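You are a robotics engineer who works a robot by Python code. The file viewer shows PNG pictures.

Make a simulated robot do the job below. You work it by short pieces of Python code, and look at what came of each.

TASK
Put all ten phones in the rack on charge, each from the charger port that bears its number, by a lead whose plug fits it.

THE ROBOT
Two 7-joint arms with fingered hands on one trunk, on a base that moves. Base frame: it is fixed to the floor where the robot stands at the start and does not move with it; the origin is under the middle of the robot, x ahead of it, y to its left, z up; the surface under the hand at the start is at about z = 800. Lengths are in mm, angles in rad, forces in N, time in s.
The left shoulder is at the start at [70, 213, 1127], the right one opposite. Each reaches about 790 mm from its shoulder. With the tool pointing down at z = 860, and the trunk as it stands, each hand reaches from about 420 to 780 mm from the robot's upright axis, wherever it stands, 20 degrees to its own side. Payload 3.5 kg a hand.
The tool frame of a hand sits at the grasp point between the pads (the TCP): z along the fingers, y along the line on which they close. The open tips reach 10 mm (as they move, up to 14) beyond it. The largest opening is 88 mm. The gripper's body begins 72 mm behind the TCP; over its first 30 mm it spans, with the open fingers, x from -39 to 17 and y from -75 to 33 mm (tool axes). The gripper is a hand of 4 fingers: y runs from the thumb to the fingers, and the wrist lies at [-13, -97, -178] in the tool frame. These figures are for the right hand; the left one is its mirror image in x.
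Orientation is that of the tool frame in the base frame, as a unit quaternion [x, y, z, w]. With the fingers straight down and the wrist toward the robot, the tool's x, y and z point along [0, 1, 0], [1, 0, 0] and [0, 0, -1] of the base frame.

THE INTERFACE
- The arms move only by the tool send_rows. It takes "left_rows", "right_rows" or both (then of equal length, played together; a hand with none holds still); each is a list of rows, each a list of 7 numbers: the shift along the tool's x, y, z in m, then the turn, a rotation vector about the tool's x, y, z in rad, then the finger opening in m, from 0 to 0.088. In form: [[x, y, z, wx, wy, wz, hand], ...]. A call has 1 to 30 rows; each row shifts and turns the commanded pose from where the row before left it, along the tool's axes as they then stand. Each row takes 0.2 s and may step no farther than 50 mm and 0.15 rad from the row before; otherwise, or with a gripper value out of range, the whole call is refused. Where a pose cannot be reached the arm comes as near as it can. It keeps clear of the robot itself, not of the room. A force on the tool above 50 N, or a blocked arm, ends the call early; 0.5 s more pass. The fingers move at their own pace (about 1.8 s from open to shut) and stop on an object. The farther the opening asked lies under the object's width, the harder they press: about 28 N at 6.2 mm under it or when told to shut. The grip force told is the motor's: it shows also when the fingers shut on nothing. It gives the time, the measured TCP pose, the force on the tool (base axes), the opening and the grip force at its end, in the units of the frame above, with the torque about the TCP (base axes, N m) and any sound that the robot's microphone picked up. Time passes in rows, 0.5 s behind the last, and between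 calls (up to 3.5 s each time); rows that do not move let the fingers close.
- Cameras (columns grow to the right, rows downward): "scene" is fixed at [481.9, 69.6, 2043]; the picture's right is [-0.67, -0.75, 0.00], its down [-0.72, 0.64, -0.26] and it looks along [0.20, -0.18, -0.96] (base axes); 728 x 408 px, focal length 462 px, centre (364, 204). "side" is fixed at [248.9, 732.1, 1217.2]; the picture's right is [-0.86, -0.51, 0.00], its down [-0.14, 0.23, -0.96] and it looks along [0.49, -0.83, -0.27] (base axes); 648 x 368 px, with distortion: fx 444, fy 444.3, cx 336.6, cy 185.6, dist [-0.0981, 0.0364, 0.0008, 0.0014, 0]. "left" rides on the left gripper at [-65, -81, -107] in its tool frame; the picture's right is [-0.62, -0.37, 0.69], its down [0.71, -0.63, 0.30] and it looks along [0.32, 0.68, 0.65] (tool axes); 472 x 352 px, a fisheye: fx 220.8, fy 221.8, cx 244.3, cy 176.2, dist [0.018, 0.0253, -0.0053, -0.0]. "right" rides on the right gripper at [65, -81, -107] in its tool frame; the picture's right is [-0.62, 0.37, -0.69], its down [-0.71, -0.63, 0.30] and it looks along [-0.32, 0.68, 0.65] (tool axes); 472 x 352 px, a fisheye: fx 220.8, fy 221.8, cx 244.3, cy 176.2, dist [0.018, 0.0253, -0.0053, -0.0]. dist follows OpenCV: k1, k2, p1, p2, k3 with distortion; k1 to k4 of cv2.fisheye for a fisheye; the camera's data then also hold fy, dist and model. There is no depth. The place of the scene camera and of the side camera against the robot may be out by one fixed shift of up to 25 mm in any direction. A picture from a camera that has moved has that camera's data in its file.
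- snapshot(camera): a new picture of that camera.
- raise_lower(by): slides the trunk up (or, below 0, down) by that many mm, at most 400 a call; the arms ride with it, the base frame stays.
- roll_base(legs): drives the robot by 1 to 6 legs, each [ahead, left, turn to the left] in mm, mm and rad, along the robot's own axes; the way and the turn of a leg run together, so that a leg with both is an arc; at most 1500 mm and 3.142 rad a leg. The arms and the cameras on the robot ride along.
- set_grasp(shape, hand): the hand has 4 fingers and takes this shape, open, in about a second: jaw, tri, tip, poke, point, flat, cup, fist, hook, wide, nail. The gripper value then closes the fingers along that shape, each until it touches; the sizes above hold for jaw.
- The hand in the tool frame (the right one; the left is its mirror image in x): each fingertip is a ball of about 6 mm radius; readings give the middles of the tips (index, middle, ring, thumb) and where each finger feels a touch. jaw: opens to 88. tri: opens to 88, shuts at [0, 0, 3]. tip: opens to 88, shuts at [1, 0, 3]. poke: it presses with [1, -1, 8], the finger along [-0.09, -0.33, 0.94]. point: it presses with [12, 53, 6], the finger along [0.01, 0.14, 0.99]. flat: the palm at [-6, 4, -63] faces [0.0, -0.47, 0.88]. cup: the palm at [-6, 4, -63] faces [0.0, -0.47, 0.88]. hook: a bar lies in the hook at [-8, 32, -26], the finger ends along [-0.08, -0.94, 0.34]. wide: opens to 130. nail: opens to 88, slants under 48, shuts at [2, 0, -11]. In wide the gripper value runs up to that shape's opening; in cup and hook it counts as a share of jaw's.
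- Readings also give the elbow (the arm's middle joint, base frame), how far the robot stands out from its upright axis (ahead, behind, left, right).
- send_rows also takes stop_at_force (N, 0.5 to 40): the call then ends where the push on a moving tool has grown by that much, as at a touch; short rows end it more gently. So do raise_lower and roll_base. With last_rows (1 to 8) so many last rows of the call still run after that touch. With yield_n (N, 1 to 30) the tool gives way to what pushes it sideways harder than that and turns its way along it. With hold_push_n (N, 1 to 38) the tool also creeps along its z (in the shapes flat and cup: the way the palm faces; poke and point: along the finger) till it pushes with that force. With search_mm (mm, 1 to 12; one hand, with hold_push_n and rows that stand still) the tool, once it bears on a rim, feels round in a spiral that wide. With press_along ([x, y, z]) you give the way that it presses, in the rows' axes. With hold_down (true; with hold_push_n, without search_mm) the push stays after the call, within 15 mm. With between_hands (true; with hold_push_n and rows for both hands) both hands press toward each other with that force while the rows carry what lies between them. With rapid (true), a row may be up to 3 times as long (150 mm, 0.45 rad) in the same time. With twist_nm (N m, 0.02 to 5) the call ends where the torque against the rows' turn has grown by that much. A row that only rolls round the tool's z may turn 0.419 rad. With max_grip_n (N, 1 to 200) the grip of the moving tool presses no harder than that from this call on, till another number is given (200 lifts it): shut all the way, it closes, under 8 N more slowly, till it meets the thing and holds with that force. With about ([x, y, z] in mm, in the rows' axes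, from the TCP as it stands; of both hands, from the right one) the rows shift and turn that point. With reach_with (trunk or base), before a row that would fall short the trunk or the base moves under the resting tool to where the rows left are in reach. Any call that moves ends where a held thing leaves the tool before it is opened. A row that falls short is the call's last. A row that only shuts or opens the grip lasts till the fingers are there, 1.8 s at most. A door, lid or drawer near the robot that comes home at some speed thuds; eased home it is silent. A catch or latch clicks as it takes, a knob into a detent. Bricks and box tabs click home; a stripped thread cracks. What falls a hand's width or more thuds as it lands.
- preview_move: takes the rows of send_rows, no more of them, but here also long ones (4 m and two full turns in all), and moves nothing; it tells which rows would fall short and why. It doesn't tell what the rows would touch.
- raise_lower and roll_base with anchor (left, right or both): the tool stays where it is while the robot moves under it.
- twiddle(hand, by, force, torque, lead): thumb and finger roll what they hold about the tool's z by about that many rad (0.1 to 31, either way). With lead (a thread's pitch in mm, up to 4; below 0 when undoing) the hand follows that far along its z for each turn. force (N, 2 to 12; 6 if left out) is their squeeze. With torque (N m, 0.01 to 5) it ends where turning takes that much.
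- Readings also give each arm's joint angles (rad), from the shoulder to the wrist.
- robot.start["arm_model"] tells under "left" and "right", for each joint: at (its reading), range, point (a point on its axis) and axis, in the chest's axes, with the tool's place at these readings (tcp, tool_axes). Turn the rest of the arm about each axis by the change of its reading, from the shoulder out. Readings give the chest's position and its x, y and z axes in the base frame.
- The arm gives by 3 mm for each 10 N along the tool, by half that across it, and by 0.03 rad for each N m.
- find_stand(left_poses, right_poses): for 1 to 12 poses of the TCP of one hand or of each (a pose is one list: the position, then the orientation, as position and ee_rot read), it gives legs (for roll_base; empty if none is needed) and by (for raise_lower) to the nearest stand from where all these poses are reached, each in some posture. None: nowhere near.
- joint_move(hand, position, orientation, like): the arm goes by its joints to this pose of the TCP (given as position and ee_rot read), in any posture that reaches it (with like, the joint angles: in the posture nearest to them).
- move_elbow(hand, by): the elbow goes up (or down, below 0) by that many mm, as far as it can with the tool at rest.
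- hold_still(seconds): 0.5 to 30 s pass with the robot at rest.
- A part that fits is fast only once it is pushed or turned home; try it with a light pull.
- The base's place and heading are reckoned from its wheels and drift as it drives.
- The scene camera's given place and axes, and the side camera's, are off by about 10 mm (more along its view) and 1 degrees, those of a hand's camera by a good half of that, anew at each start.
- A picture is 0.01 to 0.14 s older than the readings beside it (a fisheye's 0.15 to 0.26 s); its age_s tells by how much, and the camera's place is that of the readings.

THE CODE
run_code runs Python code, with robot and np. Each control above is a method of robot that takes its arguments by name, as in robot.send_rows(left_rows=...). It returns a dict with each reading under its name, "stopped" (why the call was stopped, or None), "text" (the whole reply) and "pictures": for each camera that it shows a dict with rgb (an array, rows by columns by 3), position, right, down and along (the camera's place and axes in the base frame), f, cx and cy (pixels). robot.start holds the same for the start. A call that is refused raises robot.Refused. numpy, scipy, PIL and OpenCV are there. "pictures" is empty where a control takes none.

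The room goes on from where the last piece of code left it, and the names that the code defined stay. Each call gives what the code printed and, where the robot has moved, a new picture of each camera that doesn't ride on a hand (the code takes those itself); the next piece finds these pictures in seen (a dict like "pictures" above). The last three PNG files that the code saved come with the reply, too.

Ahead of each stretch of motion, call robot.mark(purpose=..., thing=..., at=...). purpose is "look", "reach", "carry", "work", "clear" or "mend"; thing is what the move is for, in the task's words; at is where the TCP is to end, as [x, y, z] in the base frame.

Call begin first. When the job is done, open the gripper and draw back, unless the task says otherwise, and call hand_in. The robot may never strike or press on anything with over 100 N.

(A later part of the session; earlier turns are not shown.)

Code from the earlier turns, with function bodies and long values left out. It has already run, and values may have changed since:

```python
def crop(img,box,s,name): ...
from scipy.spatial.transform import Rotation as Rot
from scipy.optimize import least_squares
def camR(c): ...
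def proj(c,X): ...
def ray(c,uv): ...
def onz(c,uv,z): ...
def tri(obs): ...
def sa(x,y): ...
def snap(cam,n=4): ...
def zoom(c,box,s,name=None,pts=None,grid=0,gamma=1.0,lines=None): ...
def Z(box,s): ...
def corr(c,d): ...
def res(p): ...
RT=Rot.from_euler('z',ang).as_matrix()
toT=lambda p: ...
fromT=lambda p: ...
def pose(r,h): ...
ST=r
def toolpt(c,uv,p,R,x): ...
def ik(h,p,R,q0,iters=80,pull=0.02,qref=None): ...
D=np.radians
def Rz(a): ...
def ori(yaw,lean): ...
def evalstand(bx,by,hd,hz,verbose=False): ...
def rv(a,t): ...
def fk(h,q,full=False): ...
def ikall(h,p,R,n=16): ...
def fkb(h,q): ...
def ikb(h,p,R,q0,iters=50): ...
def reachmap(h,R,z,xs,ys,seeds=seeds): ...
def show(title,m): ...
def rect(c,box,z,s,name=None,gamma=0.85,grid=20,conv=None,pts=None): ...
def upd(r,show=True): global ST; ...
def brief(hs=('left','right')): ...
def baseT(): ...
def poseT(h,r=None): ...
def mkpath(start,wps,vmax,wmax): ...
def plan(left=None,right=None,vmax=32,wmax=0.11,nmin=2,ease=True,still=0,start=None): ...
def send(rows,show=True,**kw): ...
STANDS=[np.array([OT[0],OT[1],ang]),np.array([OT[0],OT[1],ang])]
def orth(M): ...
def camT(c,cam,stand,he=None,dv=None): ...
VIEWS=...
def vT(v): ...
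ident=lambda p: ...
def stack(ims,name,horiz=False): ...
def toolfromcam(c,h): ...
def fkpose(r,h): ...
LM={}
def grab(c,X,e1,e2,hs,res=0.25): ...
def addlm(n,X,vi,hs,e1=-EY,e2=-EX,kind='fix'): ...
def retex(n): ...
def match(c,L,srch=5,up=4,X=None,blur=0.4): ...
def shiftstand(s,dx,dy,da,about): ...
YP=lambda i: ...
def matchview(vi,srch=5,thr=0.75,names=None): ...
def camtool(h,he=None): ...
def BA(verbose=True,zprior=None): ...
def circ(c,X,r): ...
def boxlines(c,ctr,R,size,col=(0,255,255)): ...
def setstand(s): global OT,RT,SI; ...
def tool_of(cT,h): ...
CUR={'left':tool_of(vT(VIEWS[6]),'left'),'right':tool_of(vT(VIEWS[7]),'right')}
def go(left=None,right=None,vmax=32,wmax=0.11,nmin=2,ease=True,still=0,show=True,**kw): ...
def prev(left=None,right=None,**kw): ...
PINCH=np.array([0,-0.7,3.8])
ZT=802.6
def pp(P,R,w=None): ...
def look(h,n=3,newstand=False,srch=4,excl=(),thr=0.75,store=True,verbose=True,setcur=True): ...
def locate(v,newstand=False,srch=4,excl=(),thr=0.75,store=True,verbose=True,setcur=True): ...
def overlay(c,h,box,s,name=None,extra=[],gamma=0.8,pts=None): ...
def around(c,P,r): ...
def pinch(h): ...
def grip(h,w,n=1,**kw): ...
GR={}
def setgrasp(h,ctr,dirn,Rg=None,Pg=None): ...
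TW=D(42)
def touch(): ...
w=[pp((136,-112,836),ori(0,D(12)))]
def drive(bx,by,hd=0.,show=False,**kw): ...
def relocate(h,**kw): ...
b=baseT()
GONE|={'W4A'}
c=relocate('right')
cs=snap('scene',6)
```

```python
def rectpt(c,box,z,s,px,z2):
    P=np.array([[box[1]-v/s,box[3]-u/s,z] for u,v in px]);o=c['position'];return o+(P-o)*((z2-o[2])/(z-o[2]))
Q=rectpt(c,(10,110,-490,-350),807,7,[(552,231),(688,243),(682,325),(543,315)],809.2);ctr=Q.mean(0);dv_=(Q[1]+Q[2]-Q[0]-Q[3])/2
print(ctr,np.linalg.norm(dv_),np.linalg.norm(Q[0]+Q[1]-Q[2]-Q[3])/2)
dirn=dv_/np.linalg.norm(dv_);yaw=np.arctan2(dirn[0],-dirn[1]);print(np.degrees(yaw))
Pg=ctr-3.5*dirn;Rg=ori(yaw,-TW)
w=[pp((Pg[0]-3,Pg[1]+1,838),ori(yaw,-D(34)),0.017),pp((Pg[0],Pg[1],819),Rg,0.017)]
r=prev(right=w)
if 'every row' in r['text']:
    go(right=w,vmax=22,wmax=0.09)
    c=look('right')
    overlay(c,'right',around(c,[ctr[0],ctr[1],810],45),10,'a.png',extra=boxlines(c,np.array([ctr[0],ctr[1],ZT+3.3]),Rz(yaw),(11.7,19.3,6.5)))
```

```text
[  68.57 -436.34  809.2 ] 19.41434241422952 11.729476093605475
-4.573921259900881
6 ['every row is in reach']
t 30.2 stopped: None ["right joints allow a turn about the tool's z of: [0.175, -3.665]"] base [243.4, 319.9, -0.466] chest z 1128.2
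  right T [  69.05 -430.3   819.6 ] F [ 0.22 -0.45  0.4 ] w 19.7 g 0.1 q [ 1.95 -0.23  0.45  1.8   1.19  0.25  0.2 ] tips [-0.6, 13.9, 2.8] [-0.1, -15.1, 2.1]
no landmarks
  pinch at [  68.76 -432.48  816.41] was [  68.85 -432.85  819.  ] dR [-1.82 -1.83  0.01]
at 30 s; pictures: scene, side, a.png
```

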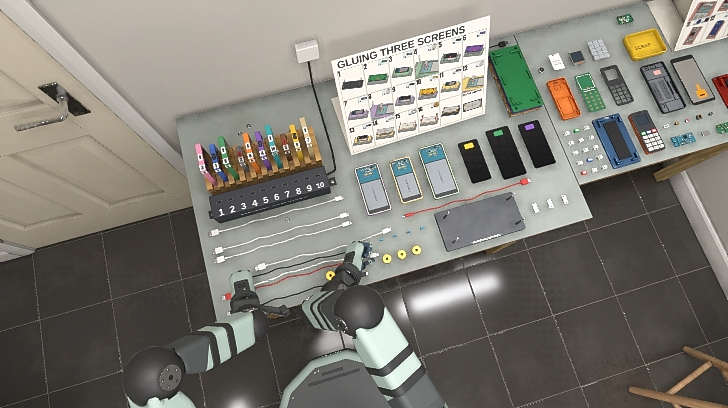

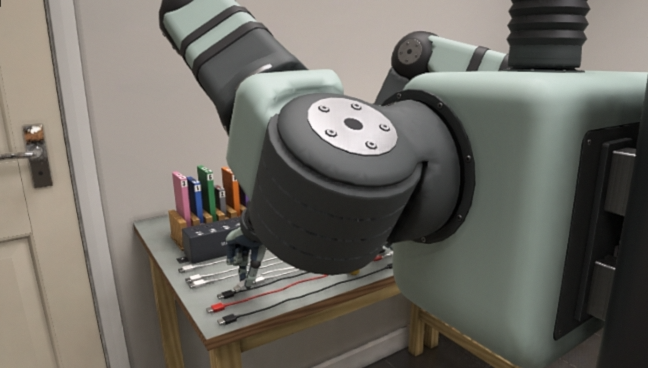

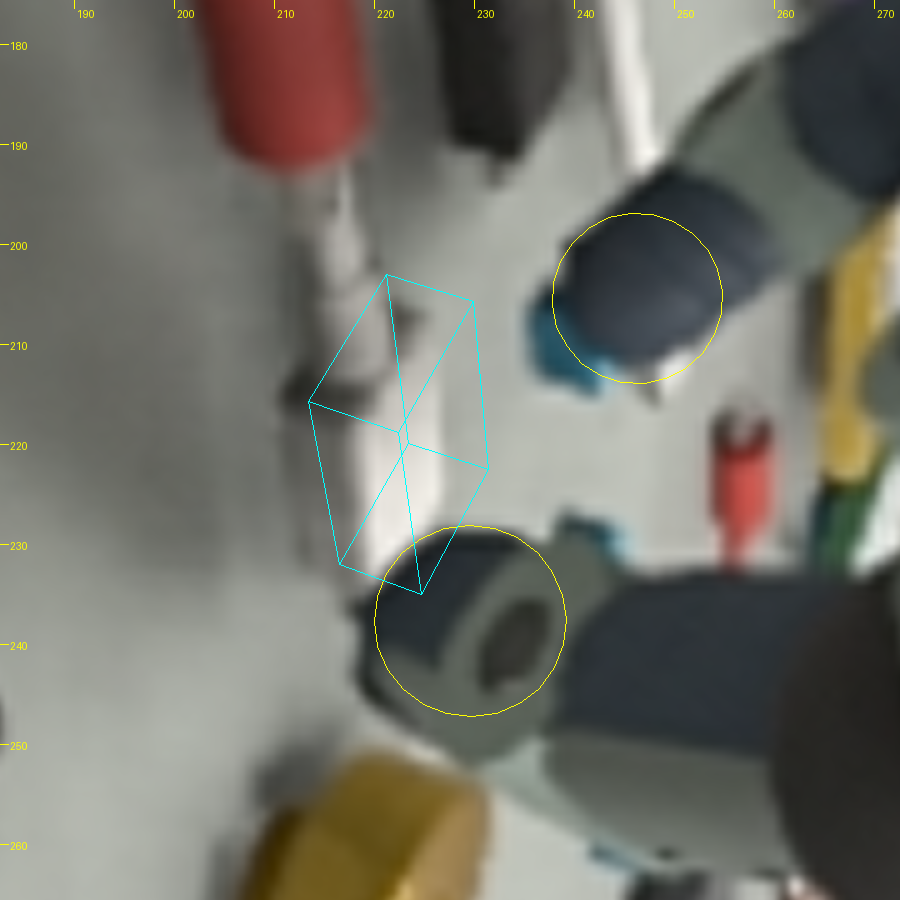

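```python
CUR['right']=(pp((Pg[0],Pg[1],819),Rg)[0],Rg)
r=go(right=[pp((Pg[0],Pg[1],805.5),Rg)],vmax=3,ease=False,stop_at_force=2.5)
print('pinch',pinch('right'))
c0=snap('right',3)
r=grip('right',0.0,n=1,max_grip_n=6)
touch()
c=snap('right',3)
stack([zoom(c0,(190,170,280,260),7,gamma=0.8,grid=10),zoom(c,(190,170,280,260),7,gamma=0.8,grid=10)],'a.png',True)
```

```text
t 32.0 stopped: stopped in row 5 (right hand): the force on the tool changed by as much as was asked; the commanded pose now lies on the row's line, as far along as the tool got ["right joints allow a turn about the tool's z of: [0.175, -3.665]", "stopped in row 5 (right hand): the force on the tool changed by as much as was asked; the commanded pose now lies on the row's line, as far along as the tool got"] base [243.4, 319.9, -0.466] chest z 1128.2
  right T [  68.42 -431.95  809.1 ] F [ 0.36  0.4  -0.4 ] w 18.0 g 7.3 q [ 1.92 -0.24  0.43  1.78  1.19  0.26  0.21] tips [1.3, 10.2, 2.0] [-0.7, -9.4, 1.0]
pinch [  67.52 -434.43  806.28]
t 32.7 stopped: None ["right joints allow a turn about the tool's z of: [0.175, -3.665]"] base [243.4, 319.9, -0.466] chest z 1127.8
  right T [  68.38 -431.64  809.6 ] F [ 0.04 -0.09  0.1 ] w 11.6 g 3.0 q [ 1.92 -0.24  0.43  1.78  1.19  0.26  0.21] tips [-0.6, 10.8, 2.6] [0.3, -10.6, 1.9]
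['left_touch: [[-1.7, 7.2, 3.3], -, -, [-0.9, -9.2, 1.9]]', 'right_touch: [[1.1, 7.1, 3.1], -, -, [-0.2, -5.0, 3.1]]']
at 33 s; pictures: scene, side, a.png
```

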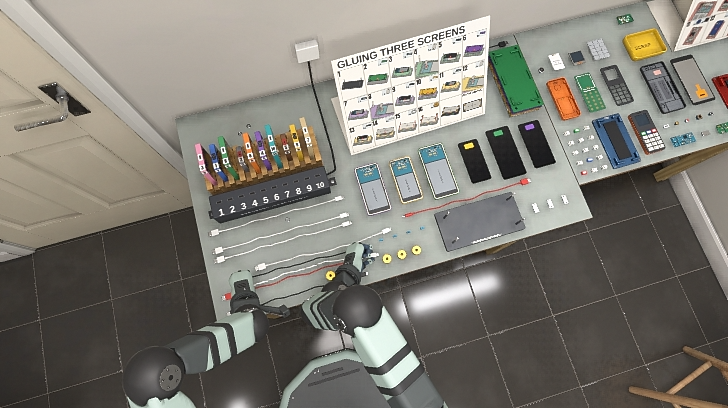

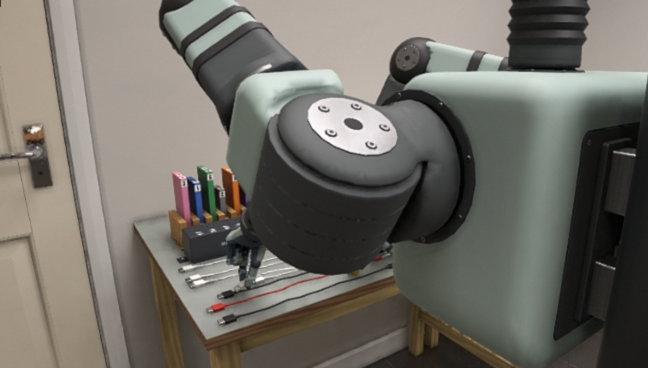

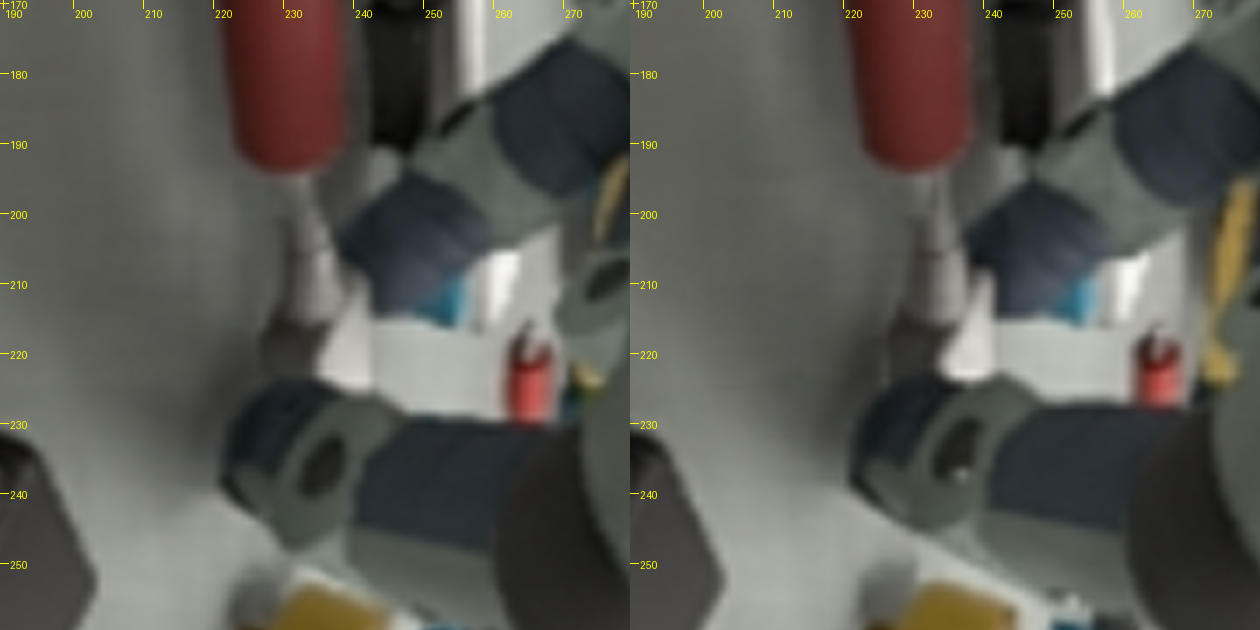

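```python
CUR['right']=(pp((Pg[0]-0.3,Pg[1]-0.5,808.3),Rg)[0],Rg)
setgrasp('right',(ctr[0],ctr[1],ZT+3.3),dirn);print(GR['right'])
robot.mark(purpose='carry',thing='white lead',at=fromT([Pg[0],Pg[1],830]).tolist())
go(right=[pp((Pg[0],Pg[1],828),Rg)],vmax=7,ease=False,max_grip_n=8)
touch()
c=snap('right',3)
def pluglines(c,h,kind,G=None,col=(0,255,255),tool=None):
    o,Rp=G or GR[h];p,R=tool or CUR[h];ctr=p+R@o;Rw=R@Rp;b,s=DIM[kind]
    return boxlines(c,ctr,Rw,b,col)+boxlines(c,ctr+Rw[:,2]*(b[2]+s[2])/2,Rw,s,col)+[([*proj(c,[ctr-Rw[:,2]*b[2]/2,ctr-Rw[:,2]*(b[2]/2+25)])],col)]
DIM={'A':((7.6,15.5,19.5),(4.5,12,9.5)),'W':((6.5,11.7,19.3),(2.6,8.3,7)),'K':((7,11,19.5),(2,6.9,6)),'R':((9,9,20),(2,2,9))}
I3=(np.zeros(3),np.eye(3))
def intool(h,c):
    ct=camtool(h);ct['rgb']=c['rgb'];return ct
ct=intool('right',c);cl=intool('left',snap('left',3))
stack([zoom(cl,(215,160,305,250),7,gamma=0.8,grid=10,lines=pluglines(cl,'left','A',tool=I3)),zoom(ct,(190,170,280,260),7,gamma=0.8,grid=10,lines=pluglines(ct,'right','W',tool=I3))],'a.png',True)
```

```text
(array([-0.61, -0.7 ,  7.58]), array([[ 0.67,  0.  , -0.74],
       [-0.  ,  1.  ,  0.  ],
       [ 0.74,  0.  ,  0.67]]))
t 33.8 stopped: None ["right joints allow a turn about the tool's z of: [0.175, -4.014]"] base [243.4, 319.9, -0.466] chest z 1127.8
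  right T [  68.42 -430.39  828.2 ] F [-0.4   0.13 -0.5 ] w 10.8 g 3.2 q [ 1.98 -0.23  0.46  1.83  1.19  0.24  0.2 ] tips [1.0, 10.8, 3.5] [0.2, -9.8, 2.9]
['left_touch: [[-1.2, 7.0, 2.7], -, -, [-1.4, -8.2, 2.3]]', 'right_touch: [[1.5, 6.8, 3.3], -, -, [0.6, -4.8, 2.5]]']
at 34 s; pictures: scene, side, a.png
```

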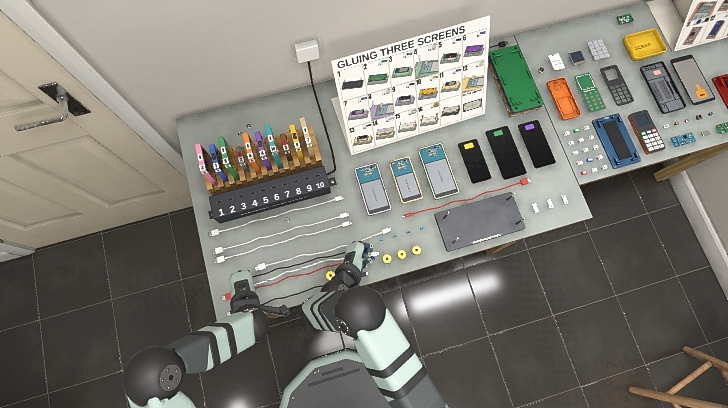

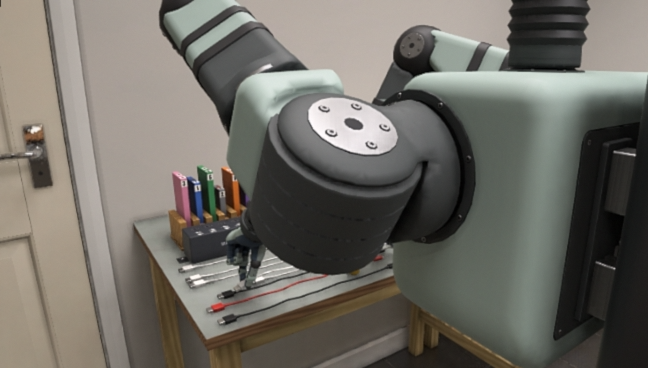

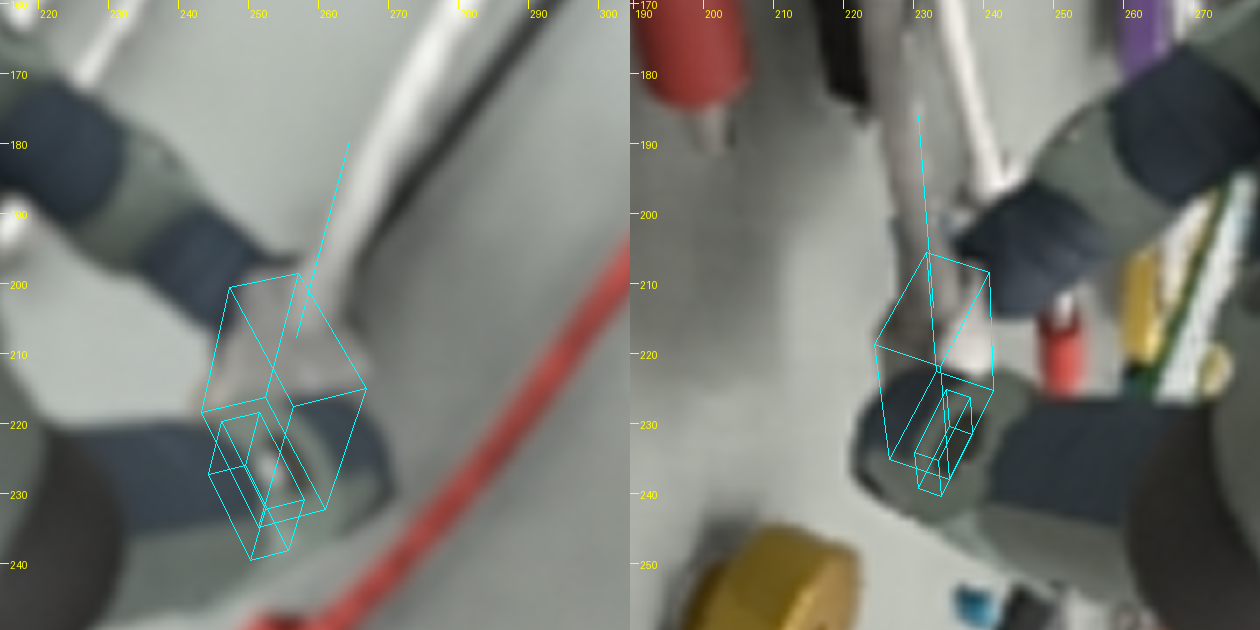

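```python
r=grip('right',0.0,n=2,max_grip_n=13);touch();print(ST['left_grip_force'])
wl=[pp((90,-75,880),ori(0,D(-2))),pp((125,-45,940),ori(D(25),D(-32))),pp((170,-20,990),ori(D(90),D(-57)))]
wr=[pp((90,-378,870),ori(0,D(-7))),pp((125,-283,905),ori(0,D(23))),pp((170,-175,930),ori(0,D(48)))]
prev(left=wl,right=wr)
ct=intool('right',snap('right',3))
zoom(ct,(190,170,280,260),7,'a.png',gamma=0.8,grid=10,lines=pluglines(ct,'right','W',tool=I3))
```

```text
t 34.6 stopped: None ["right joints allow a turn about the tool's z of: [0.175, -4.014]"] base [243.4, 319.9, -0.466] chest z 1127.8
  right T [  68.33 -430.21  828.2 ] F [0.71 0.58 0.2 ] w 8.3 g 7.1 q [ 1.98 -0.23  0.46  1.83  1.19  0.24  0.2 ] tips [2.0, 6.7, 1.5] [1.5, -5.4, 1.5]
['left_touch: [[-0.6, 6.7, 2.7], -, -, [-1.3, -9.1, 1.6]]']
6.6
25 ['every row is in reach']
at 35 s; pictures: scene, side, a.png
```

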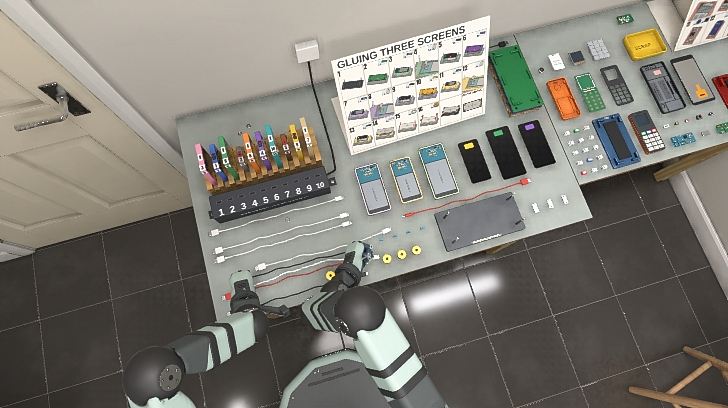

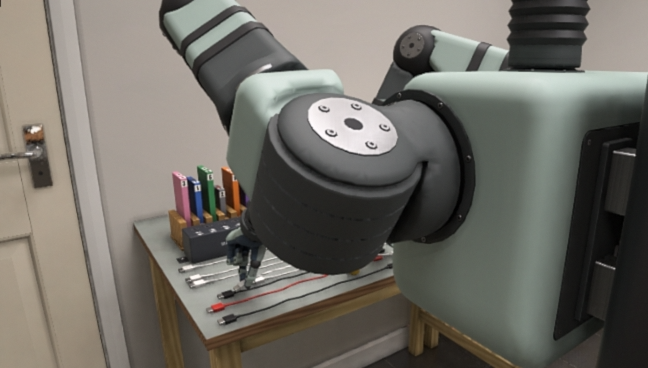

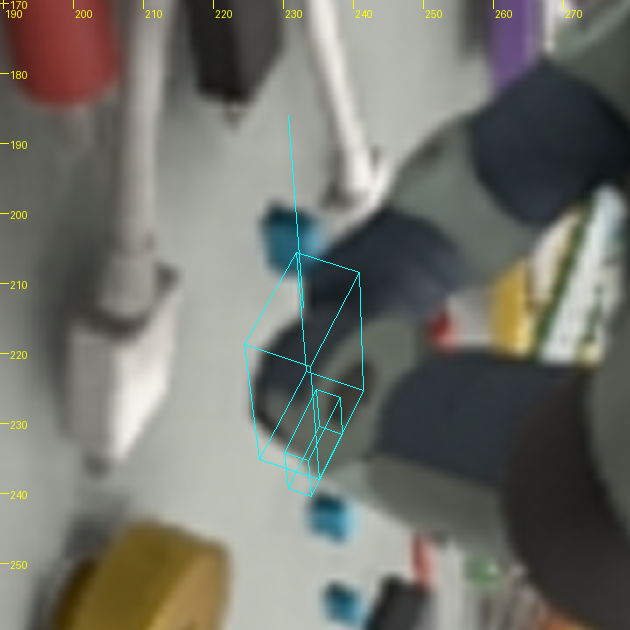

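```python
def locate(v,newstand=False,srch=4,excl=(),thr=0.75,store=True,verbose=True,setcur=True):
    h=v['cam'];c=v['c'];ct=camtool(h);c0=camT(c,h,STANDS[v['s']]);A=Rz(STANDS[v['s']][2])
    pc=CUR[h][0]+CUR[h][1]@ct['position'];Rc=CUR[h][1]@camR(ct)
    m0=np.r_[A@(pc-c0['position']),A@Rot.from_matrix(Rc@camR(c0).T).as_rotvec()]*[.7,.7,.75,.5,.5,.5]
    if np.linalg.norm(m0[:3])>5 or np.linalg.norm(m0[3:])>0.02: print('dead reckoning far from reading',m0);m0[:]=0
    v['dv']=m0.copy();M={}
    for it in range(2):
        cT=vT(v);M={}
        for k,L in LM.items():
            if k in excl or k in GONE: continue
            m=match(cT,L,srch if it==0 else 2.5)
            if m and m[1]>thr: M[k]=m
        if not M: 
            if verbose: print('no landmarks')
            break
        Xs=np.array([LM[k]['X'] for k in M]);uv=np.array([m[0] for m in M.values()]);sg=np.array([{'lead':0.9,'phone':0.5}.get(LM[k]['kind'],0.25)*(1+5*max(0,0.92-M[k][1])) for k in M])
        def f(dv,a=2):
            e=(proj(camT(c,h,STANDS[v['s']],dv=dv),Xs)-uv)/sg[:,None];n=np.linalg.norm(e,axis=1,keepdims=True)+1e-9
            return np.r_[(e*np.sqrt(a*a*np.log1p(n**2/a/a))/n).ravel(),(dv-m0)/([12,12,0.9,.0018,.0018,.012] if newstand else [1.,1.,0.8,.0018,.0018,.002])]
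        d=least_squares(f,v['dv'],x_scale=[1,1,1,.003,.003,.003],args=(8,)).x
        s=least_squares(f,d,x_scale=[1,1,1,.003,.003,.003]);v['dv']=s.x
    cT=vT(v)
    if M:
        e=np.linalg.norm(proj(cT,Xs)-uv,axis=1);sd=np.sqrt(np.diag(np.linalg.inv(s.jac.T@s.jac)))
        if verbose: print(h,'n',len(M),'inl',(e<0.7).sum(),'med',np.median(e).round(2),'dv',v['dv'][:3]@RT,v['dv'][3:]*1000,'sd',sd[:3],' '.join(k for k,x in zip(M,e) if x<0.7))
        v['M']={k:M[k] for k,x in zip(M,e) if x<1.5}
    if newstand and M:
        st=STANDS[v['s']];da=v['dv'][5];a=st[2]-da
        pw=Rz(st[2])@c0['position']+[st[0],st[1],0];o=pw-Rz(a)@cT['position'];STANDS[v['s']]=np.array([o[0],o[1],a]);v['dv'][[0,1,5]]=0;setstand(v['s']);cT=vT(v)
        if verbose: print('baseT',baseT())
    if store:
        VIEWS.append(v)
        for k,m in v.get('M',{}).items():
            if LM[k]['kind']!='lead': LM[k]['obs'][len(VIEWS)-1]=m
    if setcur:
        p,R=tool_of(cT,h)
        if verbose: print('  pinch at',p+R@PINCH,'was',CUR[h][0]+CUR[h][1]@PINCH,'dR',Rot.from_matrix(R@CUR[h][1].T).as_rotvec()*1000)
        CUR[h]=(p,R)
    cT['v']=v;return cT
c=look('right',5,store=False);cl=look('left',5,store=False);cs=snap('scene',6);cS=camT(cs,'scene',STANDS[0]);cD=camT(snap('side',6),'side',STANDS[0])
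stack([overlay(c,'right',(180,180,250,250),9,extra=boxlines(c,np.array([ctr[0],ctr[1],ZT+3.3]),Rz(yaw),(11.7,19.3,6.5))),rect(cS,(30,120,-470,-380),807,7,conv=ident,grid=10)],'a.png',True)
```

```text
right n 3 inl 1 med 0.73 dv [ 1.46 -1.03  4.23] [-0.86 -1.55 -0.05] sd [0.8  0.79 0.58] W1P
  pinch at [  68.85 -432.85  828.82] was [  68.85 -432.85  828.  ] dR [-1.13 -2.75 -0.49]
left n 6 inl 6 med 0.09 dv [ 1.57 -1.46  2.76] [-0.22 -0.78 -0.53] sd [0.62 0.55 0.47] n1 n2 n3 n4 n5 ring
  pinch at [ 74.03 -95.97 837.02] was [ 74.09 -96.21 837.77] dR [-0.58  0.14  0.17]
at 35 s; pictures: a.png
```

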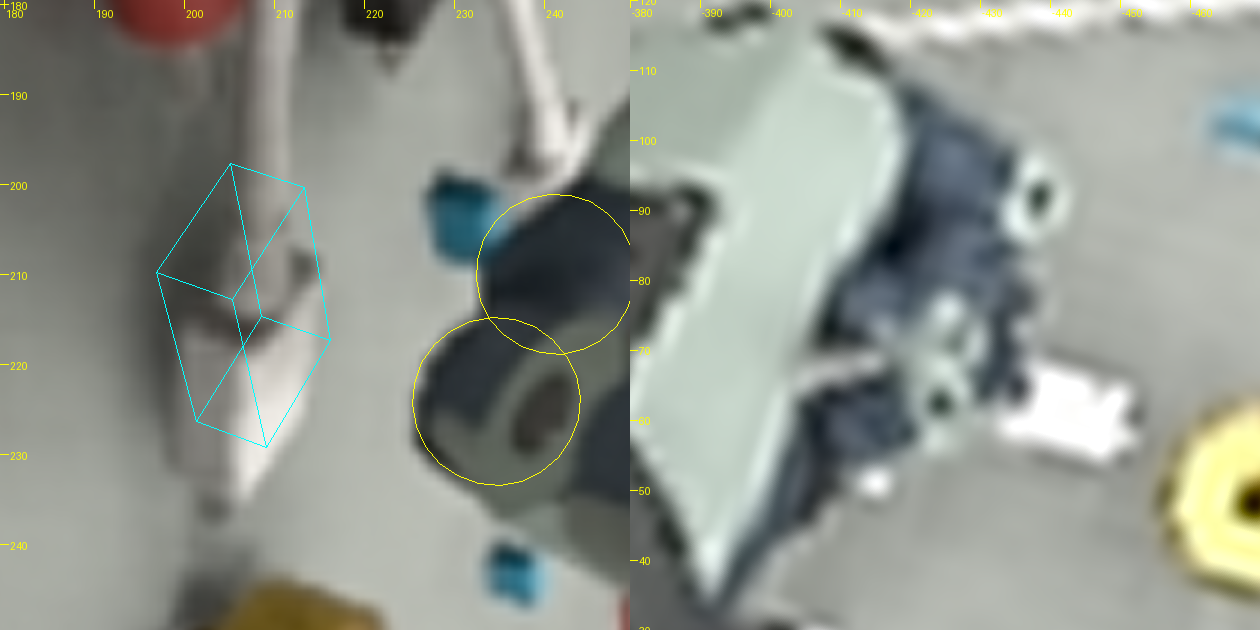

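```python
def plugR(yaw,pitch,roll,sgn=-1):
    "plug frame for a plug pointing along sgn*Y turned by yaw; x = top face normal; pitch>0 tip down"
    z=np.array([0,sgn*1.,0]);x=np.array([0,0,1.]);R=np.array([x,np.cross(z,x),z]).T
    return Rz(yaw)@R@Rot.from_euler('y',-pitch).as_matrix()@Rot.from_euler('z',roll).as_matrix()
def fitbox(obs,c0,R0,size,pri=(5,0.4),extra=None):
    "obs: (cam, plug-frame point, pixel)"
    def f(p):
        R=R0@Rot.from_rotvec(p[3:]).as_matrix();r=[(proj(c,c0+p[:3]+R@np.array(q))[0]-uv)/0.7 for c,q,uv in obs]
        r+=[p[:3]/pri[0],p[3:]/pri[1]]
        if extra: r.append(extra(c0+p[:3],R))
        return np.concatenate(r)
    s=least_squares(f,np.zeros(6),x_scale=[1,1,1,.1,.1,.1]);print('res',s.fun[:2*len(obs)].round(1),'sd',np.sqrt(np.diag(np.linalg.inv(s.jac.T@s.jac))))
    return c0+s.x[:3],R0@Rot.from_rotvec(s.x[3:]).as_matrix()
def ontable(size):
    V=np.array([[a,b,d] for a in(-1,1) for b in(-1,1) for d in(-1,1)])*np.array(size)/2
    return lambda c,R:[((c+V@R.T)[:,2].min()-ZT)/0.4]
z9=Z((180,180),9);b=np.array(DIM['W'][0])/2
R0=plugR(D(-15),0,0);print(R0)
sy=np.sign(R0[0,1])*-1  # sign of plug y that faces the robot
ob=[(c,(b[0],sy*b[1],-b[2]),z9(238,355)),(c,(b[0],-sy*b[1],-b[2]),z9(318,275)),(c,(b[0],sy*b[1],b[2]),z9(243,502)),(c,(b[0],-sy*b[1],b[2]),z9(311,410)),(c,(-b[0],sy*b[1],-b[2]),z9(180,328)),(c,(-b[0],sy*b[1],b[2]),z9(172,468)),(c,(0,0,-b[2]-8),z9(262,255))]
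pc,pR=fitbox(ob,np.array([62,-438,806.5]),R0,2*b,extra=ontable(2*b));print(pc,pR)
def plugw(c,ctr,Rw,kind,col=(0,255,255)): return pluglines(c,None,kind,G=(ctr,Rw),col=col,tool=I3)
stack([zoom(c,(180,180,250,250),9,gamma=0.8,lines=plugw(c,pc,pR,'W')),zoom(cS,around(cS,pc,14),22,lines=plugw(cS,pc,pR,'W'))],'a.png',True)
```

```text
[[ 0.   -0.97 -0.26]
 [ 0.    0.26 -0.97]
 [ 1.    0.    0.  ]]
res [ 1.3  3.2  1.9 -0.9 -0.6  0.9  0.6 -0.4 -1.2  0.8  0.   0.1 -0.9 -3.2] sd [0.55 1.12 0.46 0.02 0.02 0.04]
[  64.46 -438.76  807.53] [[-0.11 -0.99 -0.12]
 [-0.16  0.13 -0.98]
 [ 0.98 -0.09 -0.17]]
at 35 s; pictures: a.png
```

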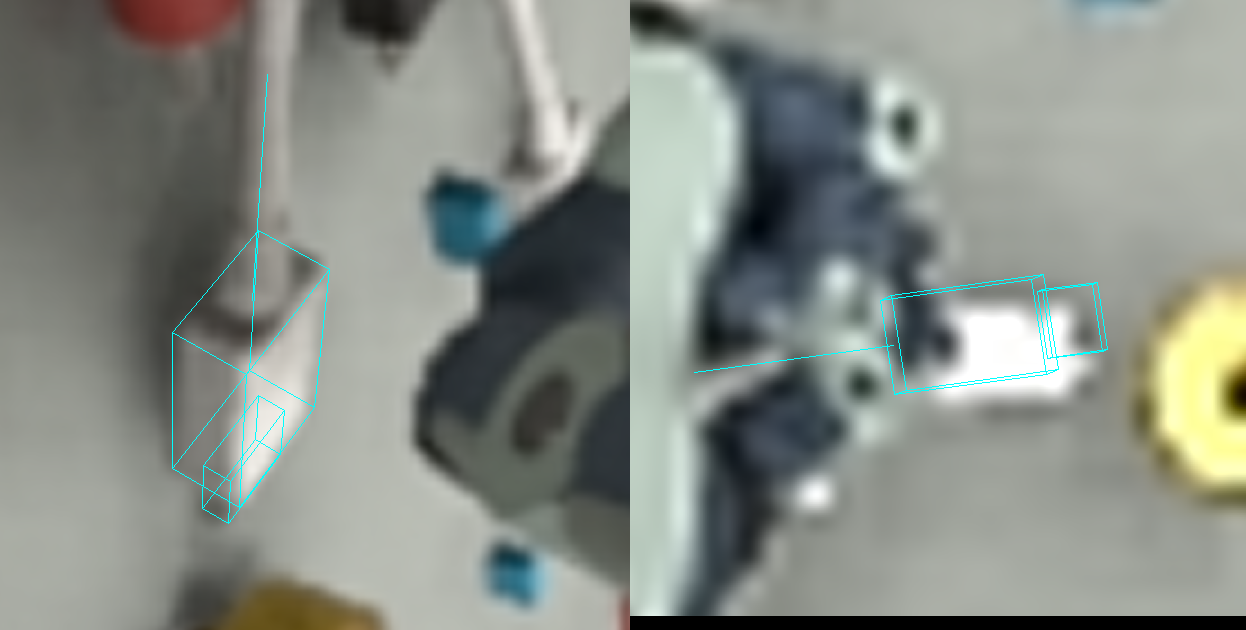

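```python
bx_=around(cS,pc,14);z22=Z(bx_,22)
ob2=ob[:6]+[(cS,(b[0],sy*b[1],b[2]),z22(425,398)),(cS,(b[0],-sy*b[1],b[2]),z22(428,303)),(cS,(b[0],sy*b[1],0),z22(350,398))]
ob2[0]=(c,(b[0],sy*b[1],-b[2]),z9(245,352));ob2+=[(cS,(b[0],0,b[2]),z22(427,350))]*3
pc,pR=fitbox(ob2,np.array([62,-438,806.5]),R0,2*b,extra=lambda c_,R:[ontable(2*b)(c_,R)[0]*0.4]);print(pc,pR)
stack([zoom(c,(180,180,250,250),9,gamma=0.8,lines=plugw(c,pc,pR,'W')),zoom(cS,bx_,22,lines=plugw(cS,pc,pR,'W'))],'a.png',True)
```

```text
res [ 0.3  1.7  1.6 -2.1 -1.   1.5 -0.1  0.6 -1.3 -0.8 -0.6  1.  -0.3 -1.3 -1.  -1.3 -0.4 -0.9 -0.7 -1.3 -0.7 -1.3 -0.7 -1.3] sd [0.38 0.71 0.38 0.02 0.02 0.04]
[  64.12 -438.03  807.61] [[-0.08 -0.98 -0.18]
 [-0.13  0.19 -0.97]
 [ 0.99 -0.06 -0.15]]
at 35 s; pictures: a.png
```

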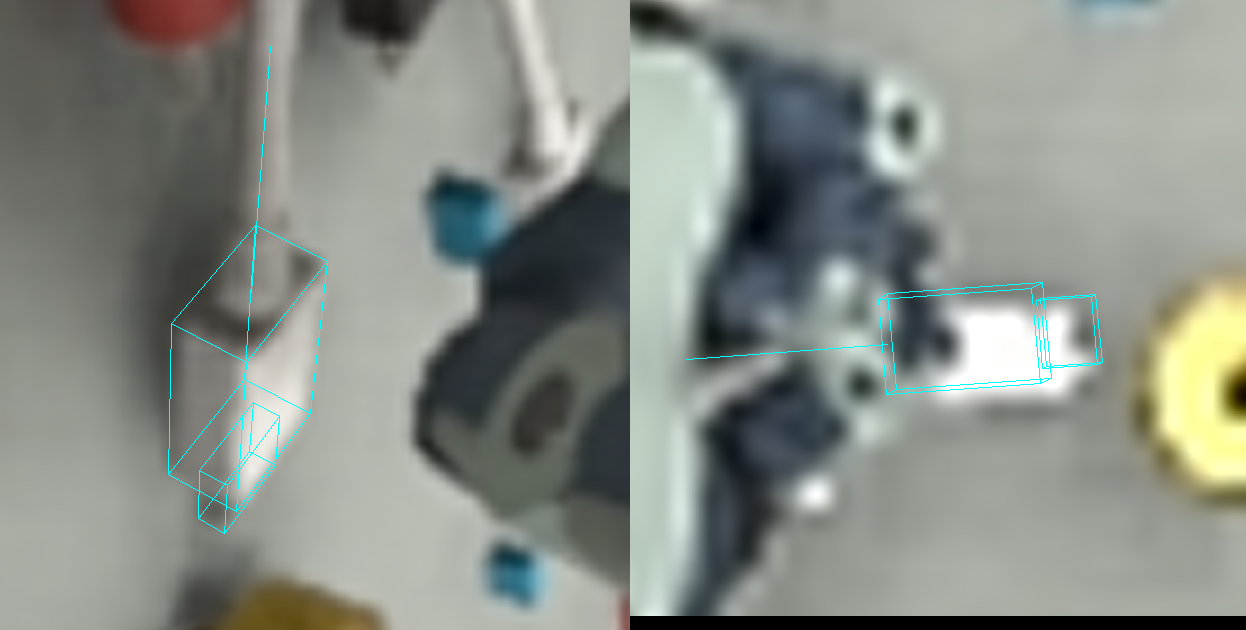

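```python
pc=np.array([63.7,-437.8,807.7]);yaw=D(-10.5);dirn=plugR(yaw,D(9),0)[:,2];print(dirn)
Pg=pc-4*dirn;Rg=ori(yaw,-TW)
w=[pp((Pg[0]+1,Pg[1],823),Rg,0.021),pp((Pg[0],Pg[1],817),Rg,0.021)]
robot.mark(purpose='mend',thing='small plug of the white lead',at=fromT(Pg).tolist())
r=prev(right=w+[pp((Pg[0],Pg[1],806),Rg,0.021)])
if 'every row' in r['text']:
    go(right=w,vmax=5,wmax=0.04,max_grip_n=9)
    go(right=[pp((Pg[0],Pg[1],805.5),Rg)],vmax=3,ease=False,stop_at_force=2.5)
    c0=intool('right',snap('right',3))
    r=grip('right',0.0,n=1,max_grip_n=9);touch()
    ct=intool('right',snap('right',3))
    CUR['right']=(pp((Pg[0],Pg[1],808.4),Rg)[0],Rg);setgrasp('right',pc,dirn);print(GR['right'])
    stack([zoom(x,(200,180,270,250),9,gamma=0.8,grid=10,lines=pluglines(x,'right','W',tool=I3)) for x in(c0,ct)],'a.png',True)
```

```text
[-0.18 -0.97 -0.16]
3 ['every row is in reach']
t 36.5 stopped: None ["right joints allow a turn about the tool's z of: [0.175, -3.84]"] base [243.4, 319.9, -0.466] chest z 1127.8
  right T [  63.86 -431.55  816.6 ] F [ 0.13  0.18 -0.1 ] w 21.8 g 0.3 q [ 1.93 -0.25  0.45  1.74  1.22  0.15  0.23] tips [0.1, 15.8, 2.5] [-0.3, -17.3, 2.0]
t 38.0 stopped: stopped in row 4 (right hand): the force on the tool changed by as much as was asked; the commanded pose now lies on the row's line, as far along as the tool got ["right joints allow a turn about the tool's z of: [0.175, -3.84]", "stopped in row 4 (right hand): the force on the tool changed by as much as was asked; the commanded pose now lies on the row's line, as far along as the tool got"] base [243.4, 319.9, -0.466] chest z 1127.8
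  right T [  63.1  -430.04  808.3 ] F [ 0.4  -0.13  0.1 ] w 22.5 g 0.0 q [ 1.9  -0.25  0.44  1.72  1.22  0.16  0.24] tips [0.1, 15.8, 2.5] [-1.4, -17.1, 2.1]
t 38.7 stopped: None ["right joints allow a turn about the tool's z of: [0.175, -3.84]"] base [243.4, 319.8, -0.466] chest z 1127.8
  right T [  63.32 -430.26  808.6 ] F [ 0.63 -0.13  1.4 ] w 11.1 g 0.0 q [ 1.9  -0.25  0.44  1.72  1.22  0.16  0.24] tips [0.3, 12.7, 3.0] [0.3, -10.7, 2.9]
['left_touch: [[-0.6, 8.3, 3.5], -, -, [-1.4, -7.9, 1.7]]', 'right_touch: [[2.1, 13.3, 8.3], -, -, [0.2, -5.5, 2.8]]']
(array([-2.47, -0.7 ,  6.96]), array([[ 0.78,  0.  , -0.63],
       [-0.  ,  1.  ,  0.  ],
       [ 0.63,  0.  ,  0.78]]))
at 39 s; pictures: scene, side, a.png
```

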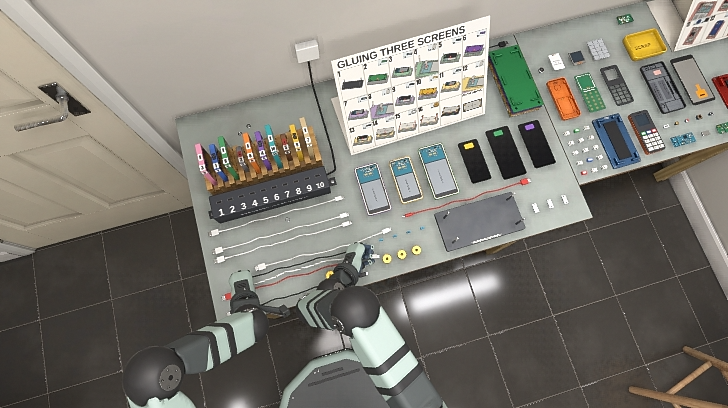

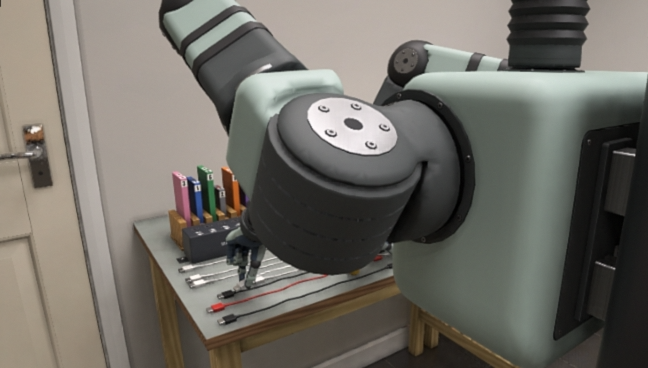

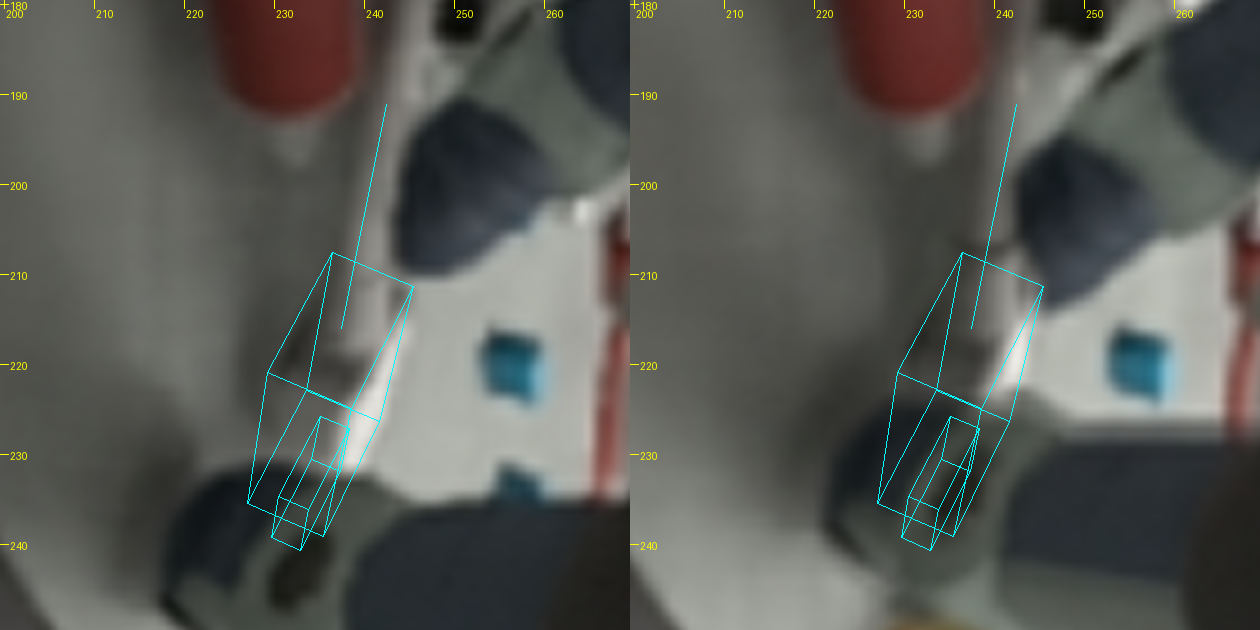

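```python
r=grip('right',0.0,n=3);touch()
if ST['right_grip_force']>1.5:
    go(right=[pp((Pg[0],Pg[1],824),Rg)],vmax=6,ease=False,still=1);touch()
ct=intool('right',snap('right',3))
zoom(ct,(200,180,270,250),9,'a.png',gamma=0.8,grid=10,lines=pluglines(ct,'right','W',tool=I3))
```

```text
t 40.0 stopped: None ["right joints allow a turn about the tool's z of: [0.175, -3.84]"] base [243.4, 319.9, -0.466] chest z 1127.8
  right T [  63.14 -430.12  808.6 ] F [-0.54 -0.27  1.6 ] w 8.9 g 4.2 q [ 1.9  -0.25  0.44  1.72  1.22  0.16  0.24] tips [0.1, 11.2, 3.1] [0.3, -9.9, 1.6]
['left_touch: [[-1.0, 8.1, 3.7], -, -, [-1.0, -8.8, 2.2]]', 'right_touch: [[0.9, 8.8, 6.2], -, -, [-0.6, -4.5, 2.6]]']
t 41.1 stopped: None ["right joints allow a turn about the tool's z of: [0.175, -3.84]"] base [243.4, 319.9, -0.466] chest z 1127.8
  right T [  64.31 -429.99  823.8 ] F [-0.54 -0.27  0.1 ] w 9.8 g 3.8 q [ 1.96 -0.24  0.46  1.75  1.22  0.14  0.23] tips [0.5, 11.2, 3.8] [0.3, -9.9, 1.6]
['left_touch: [[-0.2, 8.2, 4.1], -, -, [-0.8, -7.6, 2.4]]', 'right_touch: [[0.8, 7.4, 2.9], -, -, [0.3, -5.0, 3.2]]']
at 41 s; pictures: scene, side, a.png
```

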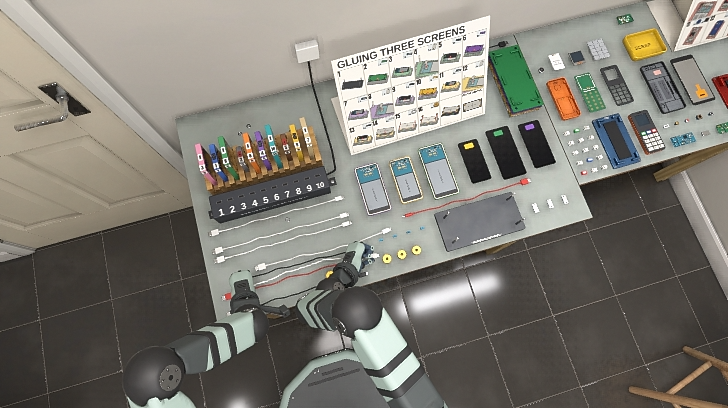

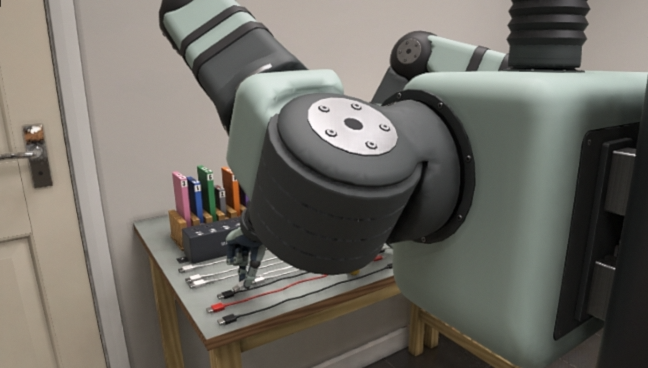

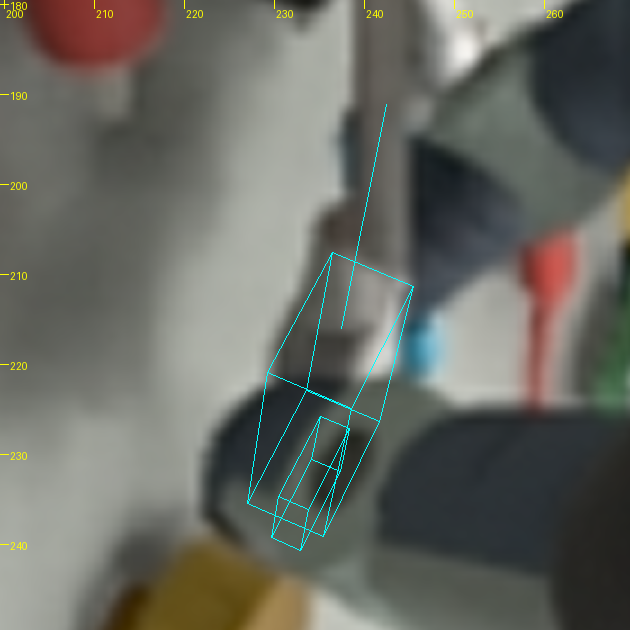

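```python
def held(h):
    l=[l for l in ST['text'].split('\n') if l.startswith(h+'_touch')];return l[0] if l else None
wl=[pp((90,-75,880),ori(0,D(-2))),pp((125,-45,940),ori(D(25),D(-32))),pp((170,-20,990),ori(D(90),D(-57)))]
wr=[pp((88,-380,870),ori(D(-4),D(-14))),pp((125,-283,905),ori(0,D(15))),pp((170,-180,930),ori(0,D(40)))]
r=prev(left=wl,right=wr)
robot.mark(purpose='carry',thing='white lead to port 3',at=fromT([307,-140.6,900]).tolist())
if 'every row' in r['text']:
    go(left=wl,right=wr,vmax=25,wmax=0.1);touch()
    cl=look('left',4,excl=[k for k in LM if LM[k]['kind']=='lead']);c=look('right',4)
    stack([zoom(cl,(0,0,472,352),1.7,lines=pluglines(cl,'left','A')+pluglines(cl,'right','W')),zoom(c,(0,0,472,352),1.7,lines=pluglines(c,'left','A')+pluglines(c,'right','W'))],'a.png',True)
    stack([zoom(cl,(215,170,295,250),6,gamma=0.8,grid=10,lines=pluglines(cl,'left','A')),zoom(c,(200,170,280,250),6,gamma=0.8,grid=10,lines=pluglines(c,'right','W')),zoom(c,around(c,pinch('left'),40),6,gamma=0.8,grid=10,lines=pluglines(c,'left','A'))],'b.png',True)
```

```text
24 ['every row is in reach']
t 46.9 stopped: None ["left joints allow a turn about the tool's z of: [0.873, -2.269]", "right joints allow a turn about the tool's z of: [1.396, -1.92]"] base [243.4, 319.9, -0.466] chest z 1128.5
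  left T [165.54 -17.31 989.4 ] F [ 0.09  0.04 -0.6 ] w 13.7 g 6.6 q [ 2.25 -0.12  0.54  1.83  1.29  0.26  2.11] tips [-0.6, 11.1, 2.9] [-1.1, -12.9, 2.0]
  right T [ 169.45 -182.59  930.4 ] F [ 0.94  0.14 -1.2 ] w 9.8 g 2.9 q [1.96 0.31 0.85 1.62 0.21 0.2  0.01] tips [0.5, 11.2, 3.8] [0.3, -9.9, 1.6]
['left_touch: [[-0.4, 8.5, 3.0], -, -, [-0.7, -7.4, 2.8]]', 'right_touch: [[1.7, 6.7, 2.5], -, -, [0.7, -5.4, 2.2]]']
left n 4 inl 2 med 0.55 dv [ 0.32 -1.66  1.02] [-2.05  0.14 -2.  ] sd [0.6  0.53 0.66] n1 n2
  pinch at [169.73 -20.54 988.09] was [170. -20. 990.] dR [0.26 3.23 0.89]
right n 16 inl 7 med 0.91 dv [ 1.4  -0.62 -0.87] [-0.51 -0.28 -3.44] sd [0.46 0.46 0.44] n1 n2 n4 top4 top6 top8 top9
  pinch at [ 169.99 -181.57  926.2 ] was [ 170. -180.  930.] dR [-0.02  5.89 -2.98]
at 47 s; pictures: scene, side, a.png, b.png
```

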